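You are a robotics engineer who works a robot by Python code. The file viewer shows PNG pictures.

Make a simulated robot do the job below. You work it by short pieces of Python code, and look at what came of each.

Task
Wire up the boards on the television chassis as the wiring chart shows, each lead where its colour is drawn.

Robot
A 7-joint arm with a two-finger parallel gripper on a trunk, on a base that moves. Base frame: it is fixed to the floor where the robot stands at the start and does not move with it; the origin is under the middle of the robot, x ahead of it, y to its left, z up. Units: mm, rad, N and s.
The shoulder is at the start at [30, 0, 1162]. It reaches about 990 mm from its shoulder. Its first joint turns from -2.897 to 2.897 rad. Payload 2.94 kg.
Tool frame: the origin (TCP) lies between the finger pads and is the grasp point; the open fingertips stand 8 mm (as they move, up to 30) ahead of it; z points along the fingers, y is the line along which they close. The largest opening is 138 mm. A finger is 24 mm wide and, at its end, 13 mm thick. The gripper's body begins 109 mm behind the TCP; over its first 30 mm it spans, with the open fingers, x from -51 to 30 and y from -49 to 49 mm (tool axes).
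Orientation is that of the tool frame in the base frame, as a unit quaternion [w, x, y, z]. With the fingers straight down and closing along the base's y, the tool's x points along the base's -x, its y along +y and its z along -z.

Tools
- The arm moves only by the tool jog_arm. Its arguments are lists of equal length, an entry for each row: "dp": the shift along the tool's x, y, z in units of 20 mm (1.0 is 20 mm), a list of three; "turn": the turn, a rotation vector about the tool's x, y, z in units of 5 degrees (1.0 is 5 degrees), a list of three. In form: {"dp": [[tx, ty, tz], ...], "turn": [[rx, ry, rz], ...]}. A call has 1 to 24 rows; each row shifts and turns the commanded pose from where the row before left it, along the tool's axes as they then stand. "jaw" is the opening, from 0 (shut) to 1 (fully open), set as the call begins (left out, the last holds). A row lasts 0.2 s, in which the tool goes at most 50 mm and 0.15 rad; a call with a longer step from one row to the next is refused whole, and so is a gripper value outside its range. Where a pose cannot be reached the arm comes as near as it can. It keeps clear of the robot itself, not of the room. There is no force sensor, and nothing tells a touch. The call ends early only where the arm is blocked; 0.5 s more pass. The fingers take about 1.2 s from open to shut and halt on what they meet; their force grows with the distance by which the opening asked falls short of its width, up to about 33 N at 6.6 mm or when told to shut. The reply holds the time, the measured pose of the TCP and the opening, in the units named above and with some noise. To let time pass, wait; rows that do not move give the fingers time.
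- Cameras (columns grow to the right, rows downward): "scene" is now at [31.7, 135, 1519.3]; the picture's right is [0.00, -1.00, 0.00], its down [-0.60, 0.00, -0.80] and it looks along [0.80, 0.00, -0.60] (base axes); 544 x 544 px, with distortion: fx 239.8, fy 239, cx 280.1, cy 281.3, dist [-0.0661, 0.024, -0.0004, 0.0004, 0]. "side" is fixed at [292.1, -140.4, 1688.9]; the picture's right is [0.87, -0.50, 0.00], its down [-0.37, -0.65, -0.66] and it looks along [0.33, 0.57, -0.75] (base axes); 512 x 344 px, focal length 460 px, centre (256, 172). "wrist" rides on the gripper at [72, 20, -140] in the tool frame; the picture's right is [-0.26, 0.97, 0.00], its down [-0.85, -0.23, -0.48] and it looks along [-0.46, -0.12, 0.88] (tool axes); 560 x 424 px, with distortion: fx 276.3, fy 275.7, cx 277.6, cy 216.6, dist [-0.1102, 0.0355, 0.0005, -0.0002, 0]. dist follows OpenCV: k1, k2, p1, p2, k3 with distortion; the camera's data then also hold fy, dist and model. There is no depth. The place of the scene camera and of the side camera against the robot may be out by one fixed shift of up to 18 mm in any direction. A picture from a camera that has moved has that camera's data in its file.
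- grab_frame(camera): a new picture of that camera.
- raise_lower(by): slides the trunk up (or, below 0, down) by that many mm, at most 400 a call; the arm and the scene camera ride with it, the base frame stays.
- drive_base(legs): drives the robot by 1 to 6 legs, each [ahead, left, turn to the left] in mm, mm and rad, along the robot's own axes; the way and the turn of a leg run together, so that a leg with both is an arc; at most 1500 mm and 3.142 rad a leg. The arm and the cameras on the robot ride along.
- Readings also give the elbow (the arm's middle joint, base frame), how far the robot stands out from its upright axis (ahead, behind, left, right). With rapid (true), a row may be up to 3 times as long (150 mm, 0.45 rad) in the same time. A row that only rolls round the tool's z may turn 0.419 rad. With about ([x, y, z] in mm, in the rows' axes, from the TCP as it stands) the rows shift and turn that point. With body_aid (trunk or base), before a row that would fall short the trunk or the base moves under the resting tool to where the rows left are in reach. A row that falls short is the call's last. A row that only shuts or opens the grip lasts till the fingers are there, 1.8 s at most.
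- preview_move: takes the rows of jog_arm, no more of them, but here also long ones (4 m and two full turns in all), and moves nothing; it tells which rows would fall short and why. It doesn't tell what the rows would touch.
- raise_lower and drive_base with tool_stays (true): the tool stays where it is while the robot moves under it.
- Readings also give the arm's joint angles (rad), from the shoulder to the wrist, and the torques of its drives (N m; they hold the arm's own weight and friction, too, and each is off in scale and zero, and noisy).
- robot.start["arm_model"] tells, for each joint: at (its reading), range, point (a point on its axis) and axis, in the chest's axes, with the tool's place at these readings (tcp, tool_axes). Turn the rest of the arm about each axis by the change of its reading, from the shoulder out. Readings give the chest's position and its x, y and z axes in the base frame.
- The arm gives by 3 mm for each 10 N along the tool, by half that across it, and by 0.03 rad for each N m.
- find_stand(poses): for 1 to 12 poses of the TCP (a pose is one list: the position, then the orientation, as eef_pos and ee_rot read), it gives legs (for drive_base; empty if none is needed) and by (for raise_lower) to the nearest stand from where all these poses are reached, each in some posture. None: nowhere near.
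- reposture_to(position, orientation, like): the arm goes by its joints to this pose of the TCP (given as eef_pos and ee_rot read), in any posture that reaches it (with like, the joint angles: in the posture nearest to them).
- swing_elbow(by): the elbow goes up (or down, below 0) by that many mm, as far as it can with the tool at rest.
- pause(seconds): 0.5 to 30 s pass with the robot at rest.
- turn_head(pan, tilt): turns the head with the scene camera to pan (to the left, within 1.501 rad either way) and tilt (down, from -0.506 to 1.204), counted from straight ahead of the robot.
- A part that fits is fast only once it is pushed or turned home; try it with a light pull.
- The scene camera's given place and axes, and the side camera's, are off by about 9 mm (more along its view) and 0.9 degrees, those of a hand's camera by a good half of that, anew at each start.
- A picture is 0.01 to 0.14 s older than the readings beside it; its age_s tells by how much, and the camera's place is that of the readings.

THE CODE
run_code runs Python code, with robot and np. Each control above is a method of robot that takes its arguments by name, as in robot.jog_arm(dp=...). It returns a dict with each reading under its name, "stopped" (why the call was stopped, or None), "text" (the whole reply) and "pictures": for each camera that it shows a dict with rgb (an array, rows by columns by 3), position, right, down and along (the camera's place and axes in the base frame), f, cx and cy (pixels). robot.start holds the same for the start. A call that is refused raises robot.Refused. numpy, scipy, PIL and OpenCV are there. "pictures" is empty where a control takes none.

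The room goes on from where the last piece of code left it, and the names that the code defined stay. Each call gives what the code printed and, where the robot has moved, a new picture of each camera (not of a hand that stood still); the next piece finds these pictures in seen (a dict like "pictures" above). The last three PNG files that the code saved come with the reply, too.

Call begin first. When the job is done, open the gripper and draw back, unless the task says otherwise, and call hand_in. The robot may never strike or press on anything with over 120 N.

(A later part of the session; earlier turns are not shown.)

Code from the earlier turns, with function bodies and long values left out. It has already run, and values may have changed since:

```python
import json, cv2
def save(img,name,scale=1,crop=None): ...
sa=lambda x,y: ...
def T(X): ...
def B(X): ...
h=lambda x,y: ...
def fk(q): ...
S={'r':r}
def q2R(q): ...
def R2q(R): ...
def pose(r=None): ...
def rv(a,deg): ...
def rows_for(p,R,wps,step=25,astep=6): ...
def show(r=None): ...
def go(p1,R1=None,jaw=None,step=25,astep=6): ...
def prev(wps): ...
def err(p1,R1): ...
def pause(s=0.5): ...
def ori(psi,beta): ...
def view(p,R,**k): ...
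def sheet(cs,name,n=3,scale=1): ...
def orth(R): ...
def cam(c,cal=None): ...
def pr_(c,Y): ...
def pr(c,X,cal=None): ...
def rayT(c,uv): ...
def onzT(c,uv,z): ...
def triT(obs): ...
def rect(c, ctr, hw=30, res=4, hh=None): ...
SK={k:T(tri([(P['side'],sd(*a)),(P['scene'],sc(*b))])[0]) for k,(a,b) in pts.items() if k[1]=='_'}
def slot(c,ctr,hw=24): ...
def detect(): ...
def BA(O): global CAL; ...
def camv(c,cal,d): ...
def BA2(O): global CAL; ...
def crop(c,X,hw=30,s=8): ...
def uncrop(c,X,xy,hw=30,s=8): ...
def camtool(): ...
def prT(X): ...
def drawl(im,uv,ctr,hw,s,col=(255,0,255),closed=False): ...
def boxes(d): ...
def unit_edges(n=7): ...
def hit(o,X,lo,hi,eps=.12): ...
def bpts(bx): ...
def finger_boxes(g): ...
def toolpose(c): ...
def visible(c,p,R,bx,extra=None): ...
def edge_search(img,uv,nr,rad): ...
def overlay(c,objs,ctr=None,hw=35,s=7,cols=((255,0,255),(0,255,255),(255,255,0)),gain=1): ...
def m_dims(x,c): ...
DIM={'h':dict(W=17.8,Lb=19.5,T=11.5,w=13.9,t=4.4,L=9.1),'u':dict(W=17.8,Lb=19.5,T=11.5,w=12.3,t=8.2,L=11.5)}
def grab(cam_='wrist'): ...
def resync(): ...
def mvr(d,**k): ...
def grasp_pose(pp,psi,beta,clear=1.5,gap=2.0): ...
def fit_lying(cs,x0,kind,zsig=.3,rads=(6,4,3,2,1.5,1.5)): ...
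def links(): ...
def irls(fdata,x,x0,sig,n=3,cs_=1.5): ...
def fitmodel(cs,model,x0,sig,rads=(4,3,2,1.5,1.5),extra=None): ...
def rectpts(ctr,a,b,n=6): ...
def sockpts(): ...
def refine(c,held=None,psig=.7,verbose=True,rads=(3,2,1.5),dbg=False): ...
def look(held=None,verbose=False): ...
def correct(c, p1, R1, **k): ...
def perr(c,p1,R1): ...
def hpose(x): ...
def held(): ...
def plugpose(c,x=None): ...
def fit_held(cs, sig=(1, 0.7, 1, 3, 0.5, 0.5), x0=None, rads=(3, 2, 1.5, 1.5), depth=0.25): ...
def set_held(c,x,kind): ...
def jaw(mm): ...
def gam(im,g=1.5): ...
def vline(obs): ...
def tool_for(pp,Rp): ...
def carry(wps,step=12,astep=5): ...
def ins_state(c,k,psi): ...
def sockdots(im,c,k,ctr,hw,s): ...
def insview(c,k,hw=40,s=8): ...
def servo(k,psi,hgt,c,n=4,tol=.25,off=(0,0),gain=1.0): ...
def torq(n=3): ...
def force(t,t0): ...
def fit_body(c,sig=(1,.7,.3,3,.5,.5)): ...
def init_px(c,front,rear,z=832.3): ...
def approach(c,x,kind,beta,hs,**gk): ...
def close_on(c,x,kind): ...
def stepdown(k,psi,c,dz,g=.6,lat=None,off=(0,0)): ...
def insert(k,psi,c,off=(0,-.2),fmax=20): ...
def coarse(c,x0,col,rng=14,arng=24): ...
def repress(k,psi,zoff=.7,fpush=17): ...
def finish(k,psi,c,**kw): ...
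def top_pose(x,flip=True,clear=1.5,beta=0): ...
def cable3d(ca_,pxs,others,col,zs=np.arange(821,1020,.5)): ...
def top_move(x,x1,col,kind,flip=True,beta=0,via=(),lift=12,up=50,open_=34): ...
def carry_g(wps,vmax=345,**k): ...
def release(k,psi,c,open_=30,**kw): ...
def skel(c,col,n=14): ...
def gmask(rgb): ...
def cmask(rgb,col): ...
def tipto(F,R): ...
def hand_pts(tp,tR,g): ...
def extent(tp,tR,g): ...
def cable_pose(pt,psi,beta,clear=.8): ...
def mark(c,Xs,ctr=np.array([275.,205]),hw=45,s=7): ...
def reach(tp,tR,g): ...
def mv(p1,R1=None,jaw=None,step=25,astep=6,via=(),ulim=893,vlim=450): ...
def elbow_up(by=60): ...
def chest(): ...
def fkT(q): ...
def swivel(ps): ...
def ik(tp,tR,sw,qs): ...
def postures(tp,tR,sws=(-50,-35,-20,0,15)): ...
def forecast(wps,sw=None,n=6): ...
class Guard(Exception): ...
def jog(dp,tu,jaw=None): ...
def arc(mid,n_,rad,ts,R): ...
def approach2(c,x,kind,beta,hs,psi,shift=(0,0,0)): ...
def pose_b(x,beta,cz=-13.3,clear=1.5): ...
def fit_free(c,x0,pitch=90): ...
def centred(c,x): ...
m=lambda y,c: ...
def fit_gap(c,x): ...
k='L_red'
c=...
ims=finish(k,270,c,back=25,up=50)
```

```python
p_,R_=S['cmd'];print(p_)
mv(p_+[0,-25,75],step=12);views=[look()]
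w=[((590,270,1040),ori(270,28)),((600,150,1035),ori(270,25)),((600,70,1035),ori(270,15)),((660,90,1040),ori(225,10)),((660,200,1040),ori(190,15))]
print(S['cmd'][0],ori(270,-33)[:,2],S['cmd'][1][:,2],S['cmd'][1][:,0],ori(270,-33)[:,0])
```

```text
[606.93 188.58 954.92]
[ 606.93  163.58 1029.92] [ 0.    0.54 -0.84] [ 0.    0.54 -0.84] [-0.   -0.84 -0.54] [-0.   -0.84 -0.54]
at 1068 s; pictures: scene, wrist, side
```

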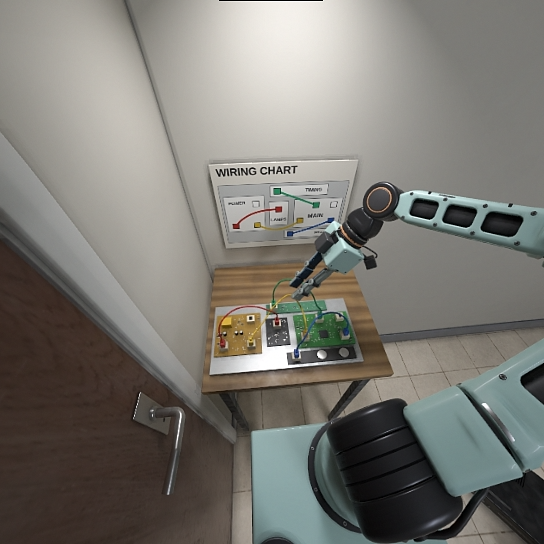

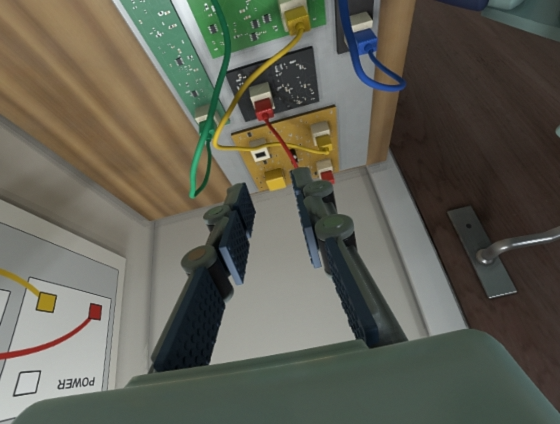

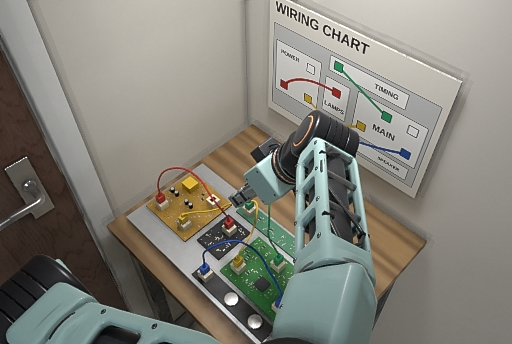

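```python
w=[((620,70,1035),ori(270,-30)),((620,-10,1025),ori(270,-28)),((660,80,1045),ori(230,-15)),((680,150,1045),ori(190,-12)),((680,300,1045),ori(190,-12))]
forecast(w)
for a,b in w: print(reach(a,b,60));extent(a,b,60)
```

```text
q [ 1.47  1.12  1.56  1.95 -0.64  1.2  -1.27] max|q5|,|q7|,q4 0.65 1.27 2.09 min|q6| 1.06 elbow v -180 e 0.000
q [ 1.53  1.13  1.5   1.82 -0.67  1.3  -1.43] max|q5|,|q7|,q4 0.67 1.43 1.94 min|q6| 1.22 elbow v -187 e 0.000
q [ 1.37  1.07  1.68  2.05 -1.01  1.18 -0.22] max|q5|,|q7|,q4 1.01 1.25 2.05 min|q6| 1.15 elbow v -167 e 0.000
q [ 1.1   1.06  1.7   2.06 -1.22  1.29  0.82] max|q5|,|q7|,q4 1.22 0.82 2.08 min|q6| 1.18 elbow v -129 e 0.000
q [ 0.67  1.07  1.65  1.96 -1.27  1.36  1.13] max|q5|,|q7|,q4 1.27 1.13 2.05 min|q6| 1.30 elbow v -35 e 0.000
(np.float64(682.0), np.float64(95.14230484541326))
umax [590, 586, 590, 587, 663, 670, 666, 674, 666, 669, 645, 620, 665, 680] vmax 95 zmin [1003, 1023, 1033, 1053, 1003, 1023, 1033, 1053, 1098, 1114, 1144, 1099, 1168, 1200]
(np.float64(682.0), np.float64(14.44478221649091))
umax [590, 586, 590, 587, 663, 670, 666, 674, 666, 669, 645, 620, 665, 680] vmax 14 zmin [993, 1013, 1024, 1044, 993, 1013, 1024, 1044, 1090, 1107, 1135, 1095, 1163, 1195]
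(np.float64(707.9928083502135), np.float64(123.68817139568571))
umax [649, 644, 644, 639, 705, 708, 702, 706, 690, 698, 693, 603, 692, 706] vmax 124 zmin [1013, 1036, 1047, 1070, 1013, 1036, 1047, 1070, 1119, 1143, 1158, 1148, 1207, 1247]
(np.float64(711.1507769106598), np.float64(204.6443173012252))
umax [692, 689, 686, 683, 705, 703, 699, 698, 684, 695, 711, 599, 694, 702] vmax 211 zmin [1014, 1036, 1047, 1071, 1014, 1036, 1047, 1071, 1121, 1145, 1158, 1155, 1212, 1253]
(np.float64(711.1507769106598), np.float64(354.6443173012252))
umax [692, 689, 686, 683, 705, 703, 699, 698, 684, 695, 711, 599, 694, 702] vmax 361 zmin [1014, 1036, 1047, 1071, 1014, 1036, 1047, 1071, 1121, 1145, 1158, 1155, 1212, 1253]
at 1068 s; pictures: none, as the robot has not moved
```

```python
for a,b in w:
    mv(a,b,jaw=70);views.append(look())
sheet([gam(v['rgb']) for v in views],'views.png',n=3)
tiles=[]
for kk in ['P_red','L_red','P_yel','M_yel','T_grn','M_grn','S_blu','M_blu']:
    vs=[]
    for v in views:
        uv=pr(v,(SK[kk]+[0,0,10])[None])[0]
        if 25<uv[0]<535 and 25<uv[1]<300: vs.append(v)
    m=lambda x,c:(SK[kk]+x[:3],ori(270,0),boxes(DIM['h'])[:1])
    try: r=fitmodel(vs,m,np.zeros(3),[.2,.2,3],(2,1.5,1.5))
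    except Exception as ex: r=ex
    print(kk,len(vs),r)
```

```text
P_red 4 OpenCV(4.12.0) /io/opencv/modules/imgproc/src/imgwarp.cpp:1703: error: (-215:Assertion failed) !_map1.empty() in function 'remap'

L_red 5 (array([0.09, 0.1 , 0.04]), np.float64(0.4201065535012407))
P_yel 4 OpenCV(4.12.0) /io/opencv/modules/imgproc/src/imgwarp.cpp:1703: error: (-215:Assertion failed) !_map1.empty() in function 'remap'

M_yel 3 (array([ 0.15, -0.05,  0.01]), np.float64(0.4675490749682846))
T_grn 6 (array([0.1 , 0.03, 0.08]), np.float64(0.4170488033351451))
M_grn 5 (array([ 0.14,  0.03, -0.03]), np.float64(0.41651503744265117))
S_blu 3 (array([-0.03,  0.04,  0.12]), np.float64(0.4139562121837033))
M_blu 1 (array([0.11, 0.06, 0.09]), np.float64(0.4325495907078815))
at 1079 s; pictures: scene, wrist, side, views.png
```

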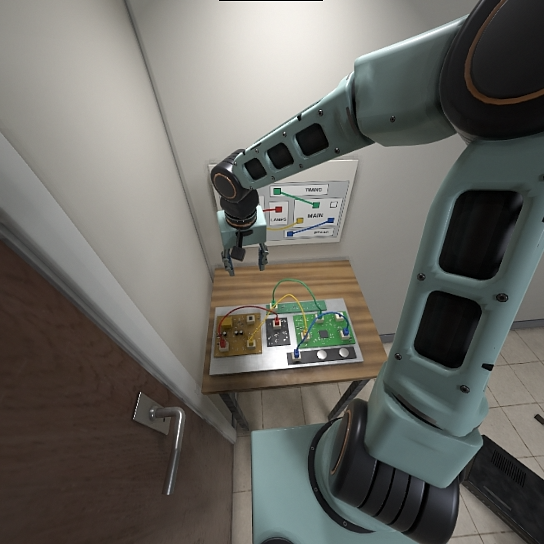

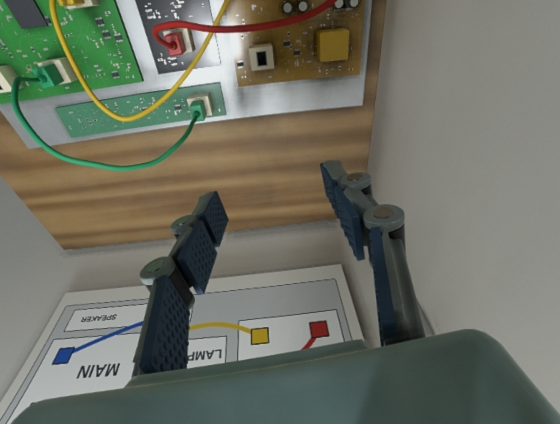

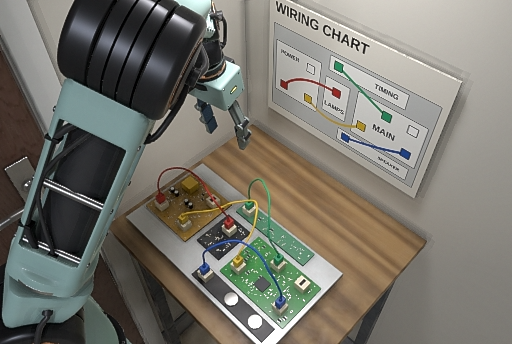

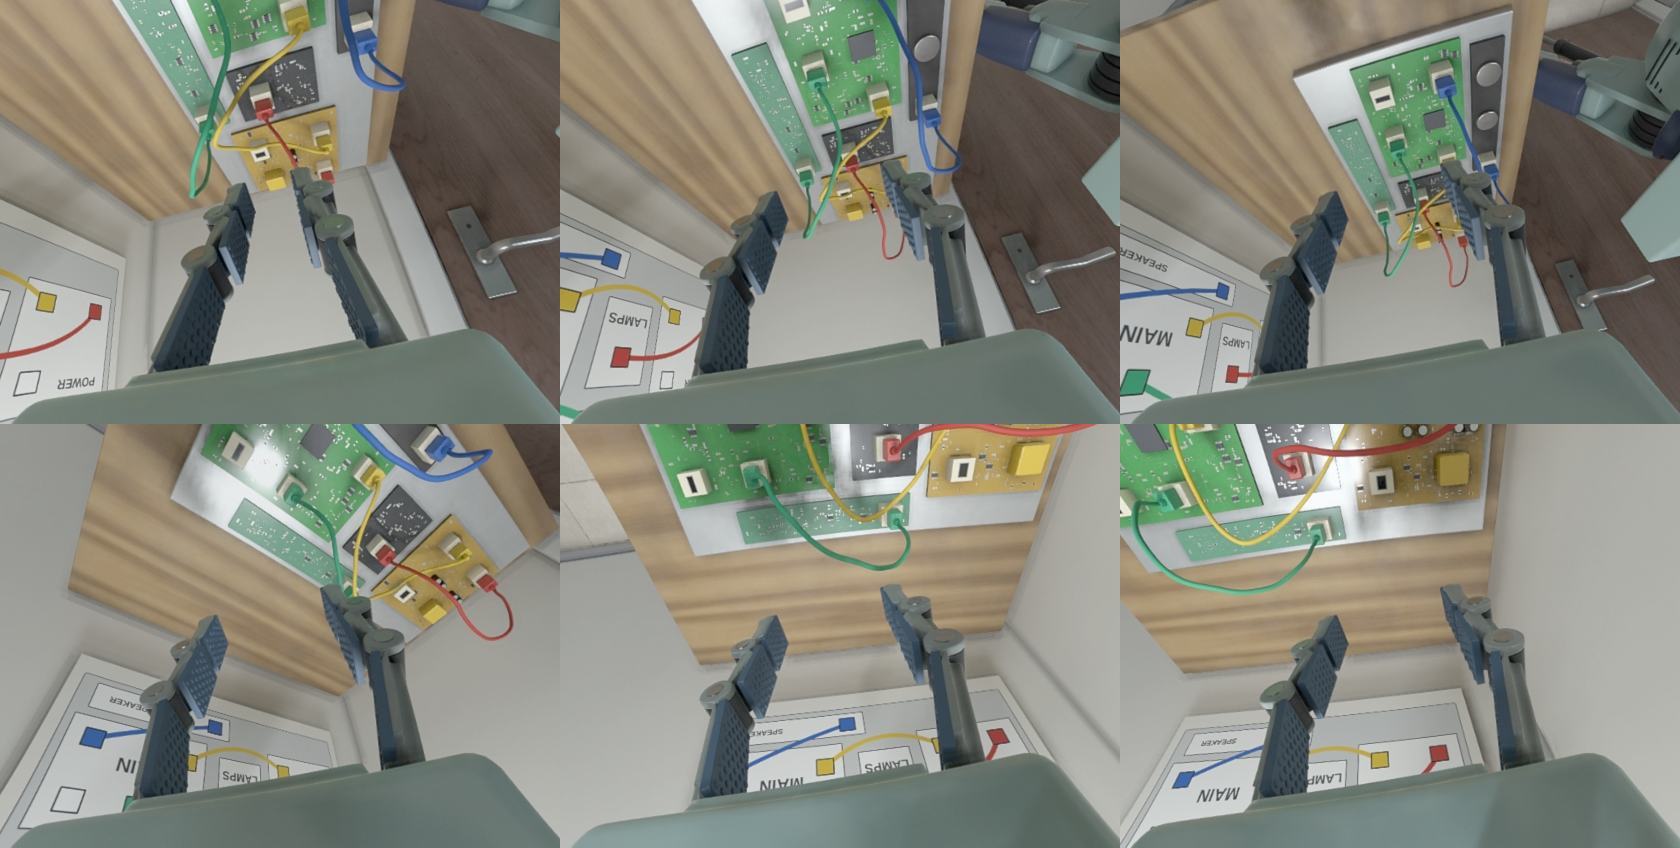

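```python
v2=[]
for a,b in [((660,330,1065),ori(240,-15)),((610,330,1065),ori(270,-22))]:
    mv(a,b,jaw=90);v2.append(look())
for kk in ['P_red','P_yel']:
    m=lambda x,c:(SK[kk]+x[:3],ori(270,0),boxes(DIM['h'])[:1])
    for v in v2+[views[3]]:
        try: print(kk,fitmodel([v],m,np.zeros(3),[.2,.2,3],(2,1.5,1.5)))
        except Exception as ex: print(kk,'hidden')
best={'P_red':v2[1],'P_yel':v2[1],'L_red':views[0],'M_yel':views[1],'T_grn':views[1],'M_grn':views[1],'S_blu':views[3],'M_blu':views[2]}
sheet([cv2.resize(gam(crop(v,SK[kk]+[0,0,6],25,7)),(350,350)) for kk,v in best.items()],'plugs.png',n=4)
sheet([gam(v['rgb']) for v in v2],'views.png',n=2)
```

```text
P_red (array([ 0.17,  0.06, -0.75]), np.float64(0.38335724554607054))
P_red (array([0.15, 0.05, 0.34]), np.float64(0.3336523318640998))
P_red (array([0.01, 0.01, 0.37]), np.float64(0.2855153081037266))
P_yel (array([-0.1 , -0.06, -0.24]), np.float64(0.3875389202339829))
P_yel (array([-0.21, -0.09,  0.54]), np.float64(0.3242750848726454))
P_yel (array([-0.09,  0.  ,  0.21]), np.float64(0.500762579357822))
at 1085 s; pictures: scene, wrist, side, plugs.png, views.png
```

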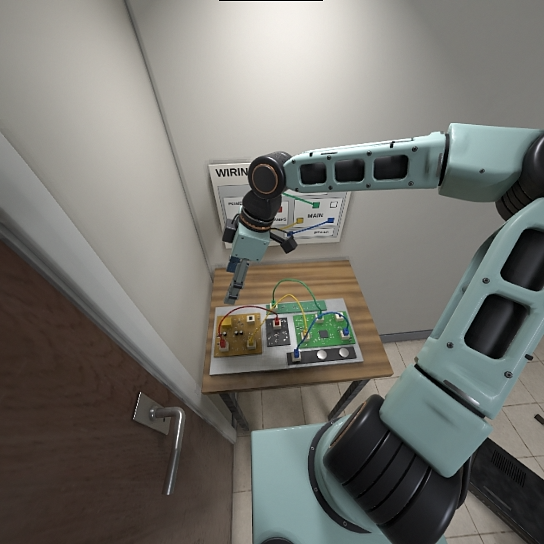

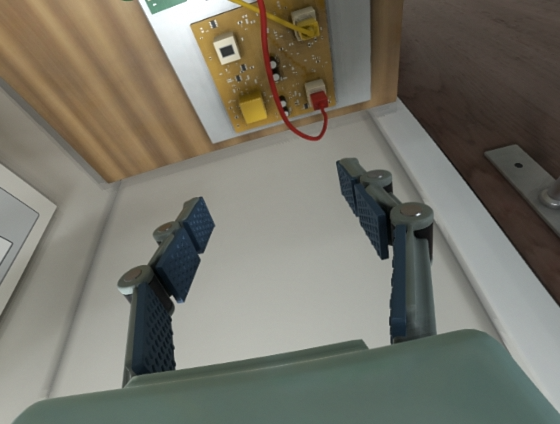

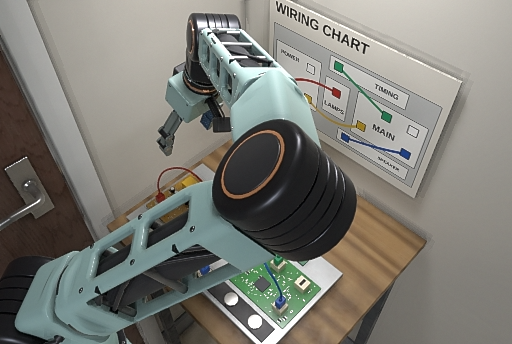

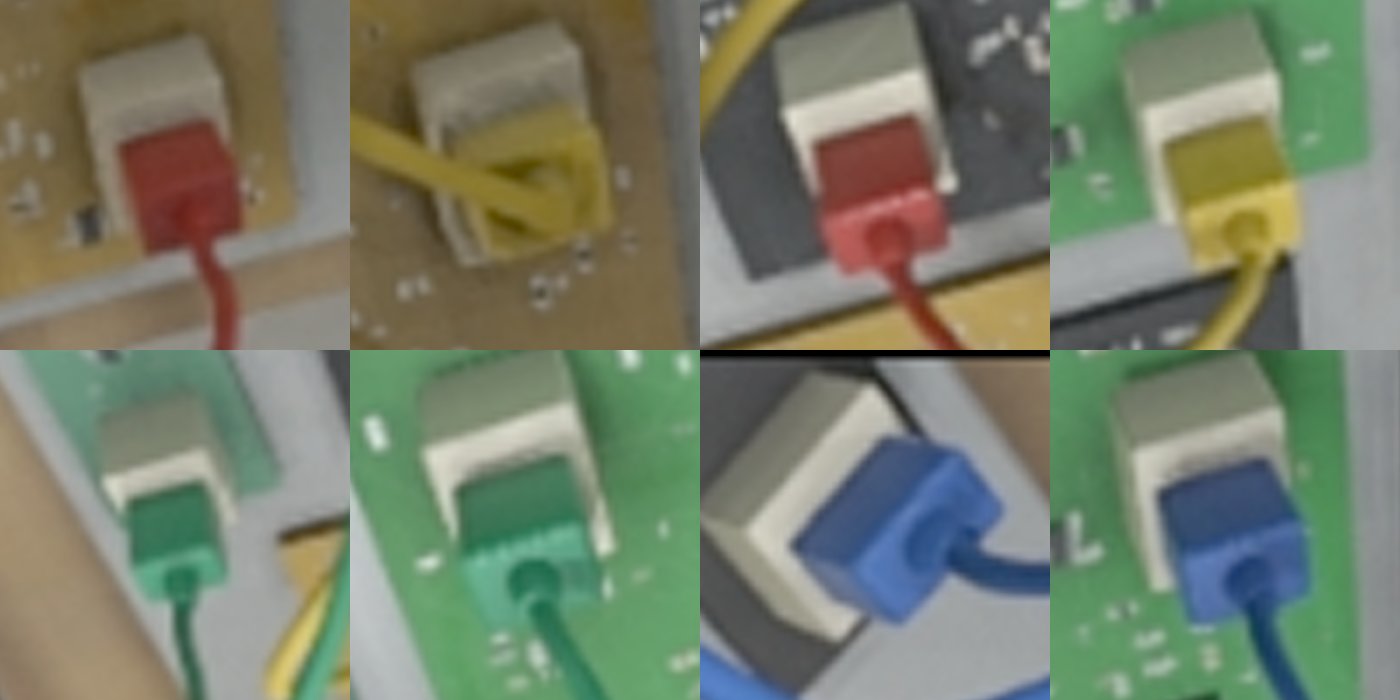

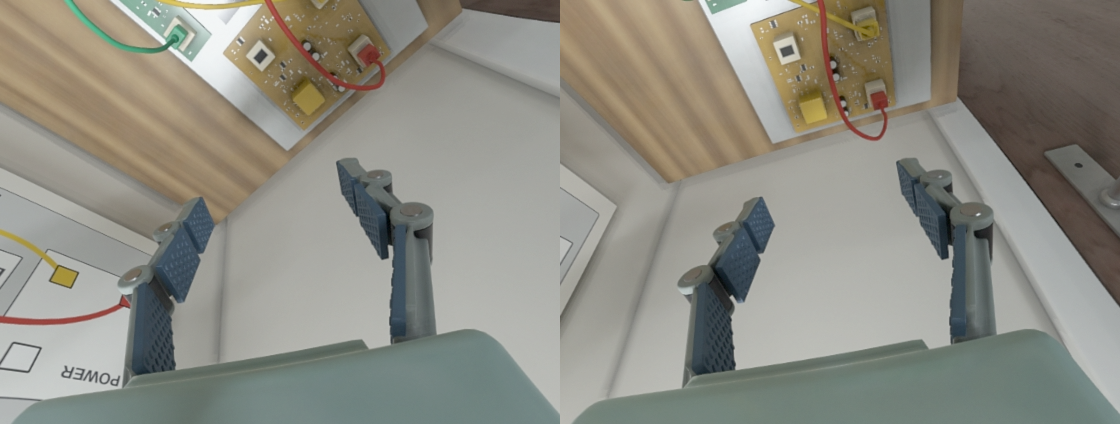

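```python
w=[((630,230,1110),ori(262,-18)),((640,60,1150),ori(250,-12)),((620,-130,1170),ori(235,-8))]
forecast(w)
mv(*w[-1],via=w[:-1],jaw=138);pause()
print(S['r']['joint angles'],S['r']['grip_width'],pose()[0])
s=robot.grab_frame(camera='scene')['pictures']['scene']['rgb']
save(s,'scene.png',5,crop=(190,150,400,400))
```

```text
q [ 1.15  0.86  1.73  1.99 -0.67  1.16 -0.64] max|q5|,|q7|,q4 0.73 0.64 2.05 min|q6| 1.01 elbow v -73 e 0.000
q [ 1.45  0.82  1.75  1.84 -0.65  1.37 -0.8 ] max|q5|,|q7|,q4 0.66 0.80 1.98 min|q6| 1.19 elbow v -105 e 0.000
q [ 1.62  0.82  1.6   1.58 -0.7   1.51 -0.98] max|q5|,|q7|,q4 0.70 0.98 1.81 min|q6| 1.39 elbow v -122 e 0.000
LARGE ERR (array([-3.15,  0.96, -5.7 ]), array([ 0.37,  0.25, -0.06]))
[1.618, 0.906, 1.686, 1.59, -0.784, 1.566, -0.913] 137.9 [ 616.88 -128.94 1164.3 ]
at 1092 s; pictures: scene, wrist, side, scene.png
```

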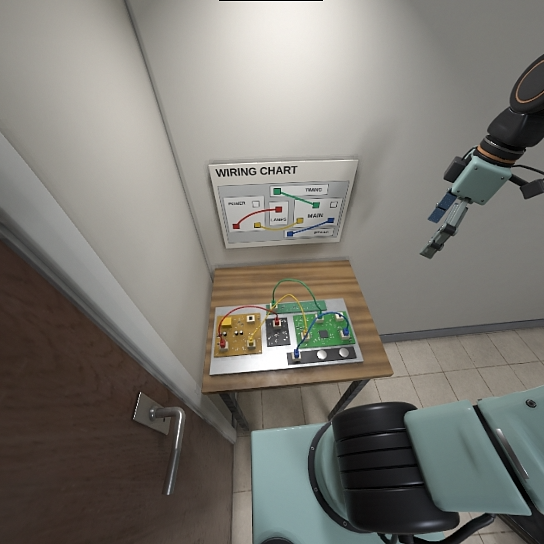

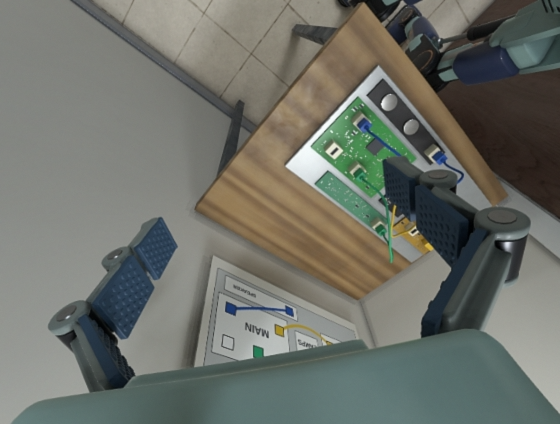

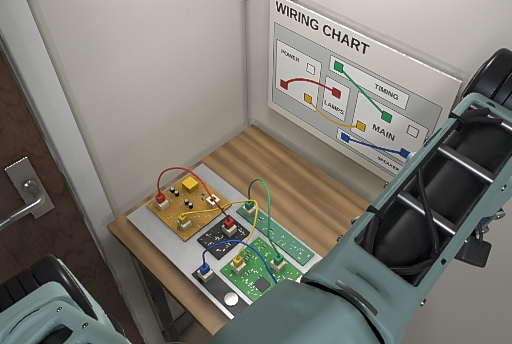

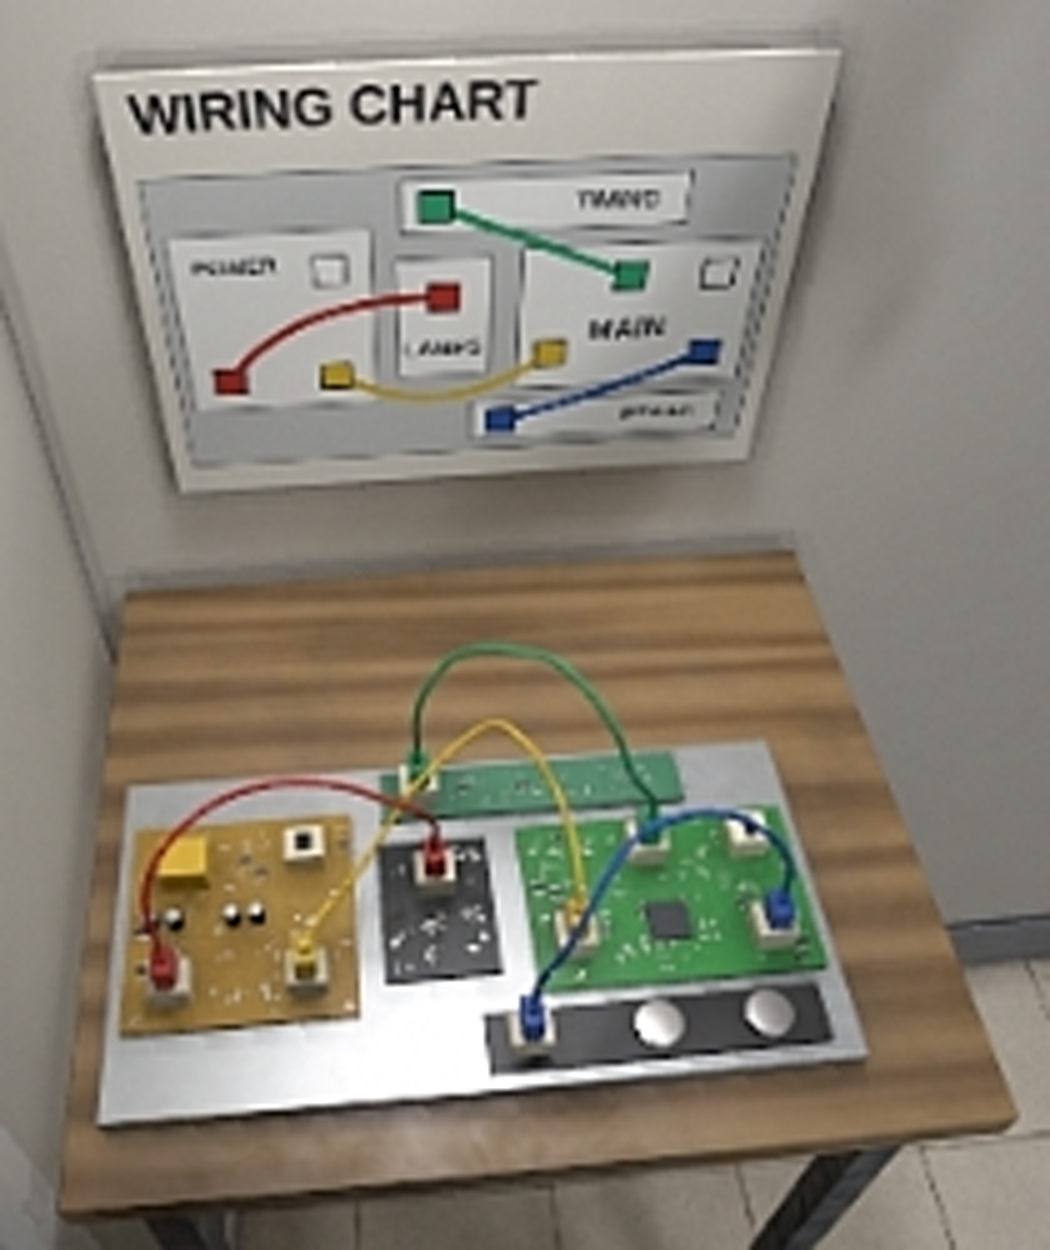

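```python
print(links()[0].round(), S['r'].get('stopped'), S['r']['stands out'])
print(err(*S['cmd']));t0=torq(3)
mvr([-20,30,10],step=10);pause();print(err(*S['cmd']),force(torq(3),t0))
```

```text
[[ 227.  133. 1021.]
 [ 227.  133. 1161.]
 [ 223.   48. 1228.]
 [ 248. -149. 1386.]
 [ 359. -172. 1416.]
 [ 596. -162. 1435.]
 [ 601. -154. 1366.]] None [494.0, 283.0, 283.0, 365.0]
(array([-3.12,  1.06, -5.7 ]), array([ 0.37,  0.25, -0.06]))
(array([-3.2 ,  0.81, -3.2 ]), array([ 0.27,  0.22, -0.23])) [-0.22  0.15  0.68]
at 1096 s; pictures: scene, wrist, side
```

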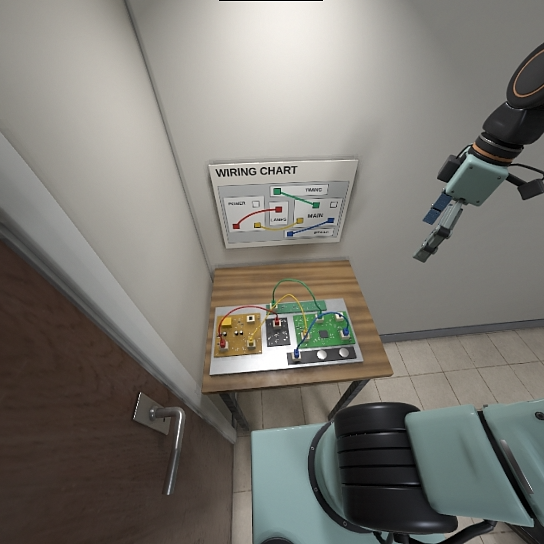

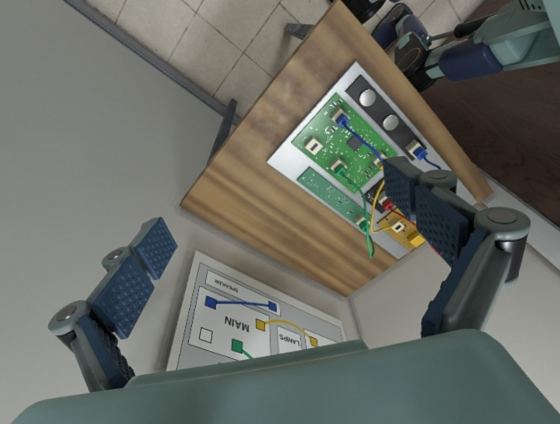

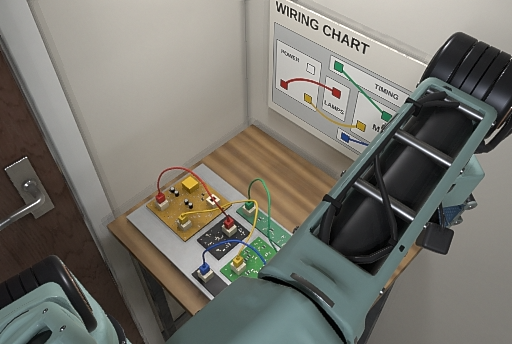

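Request:
hand_in()

```text
Handed in.
```

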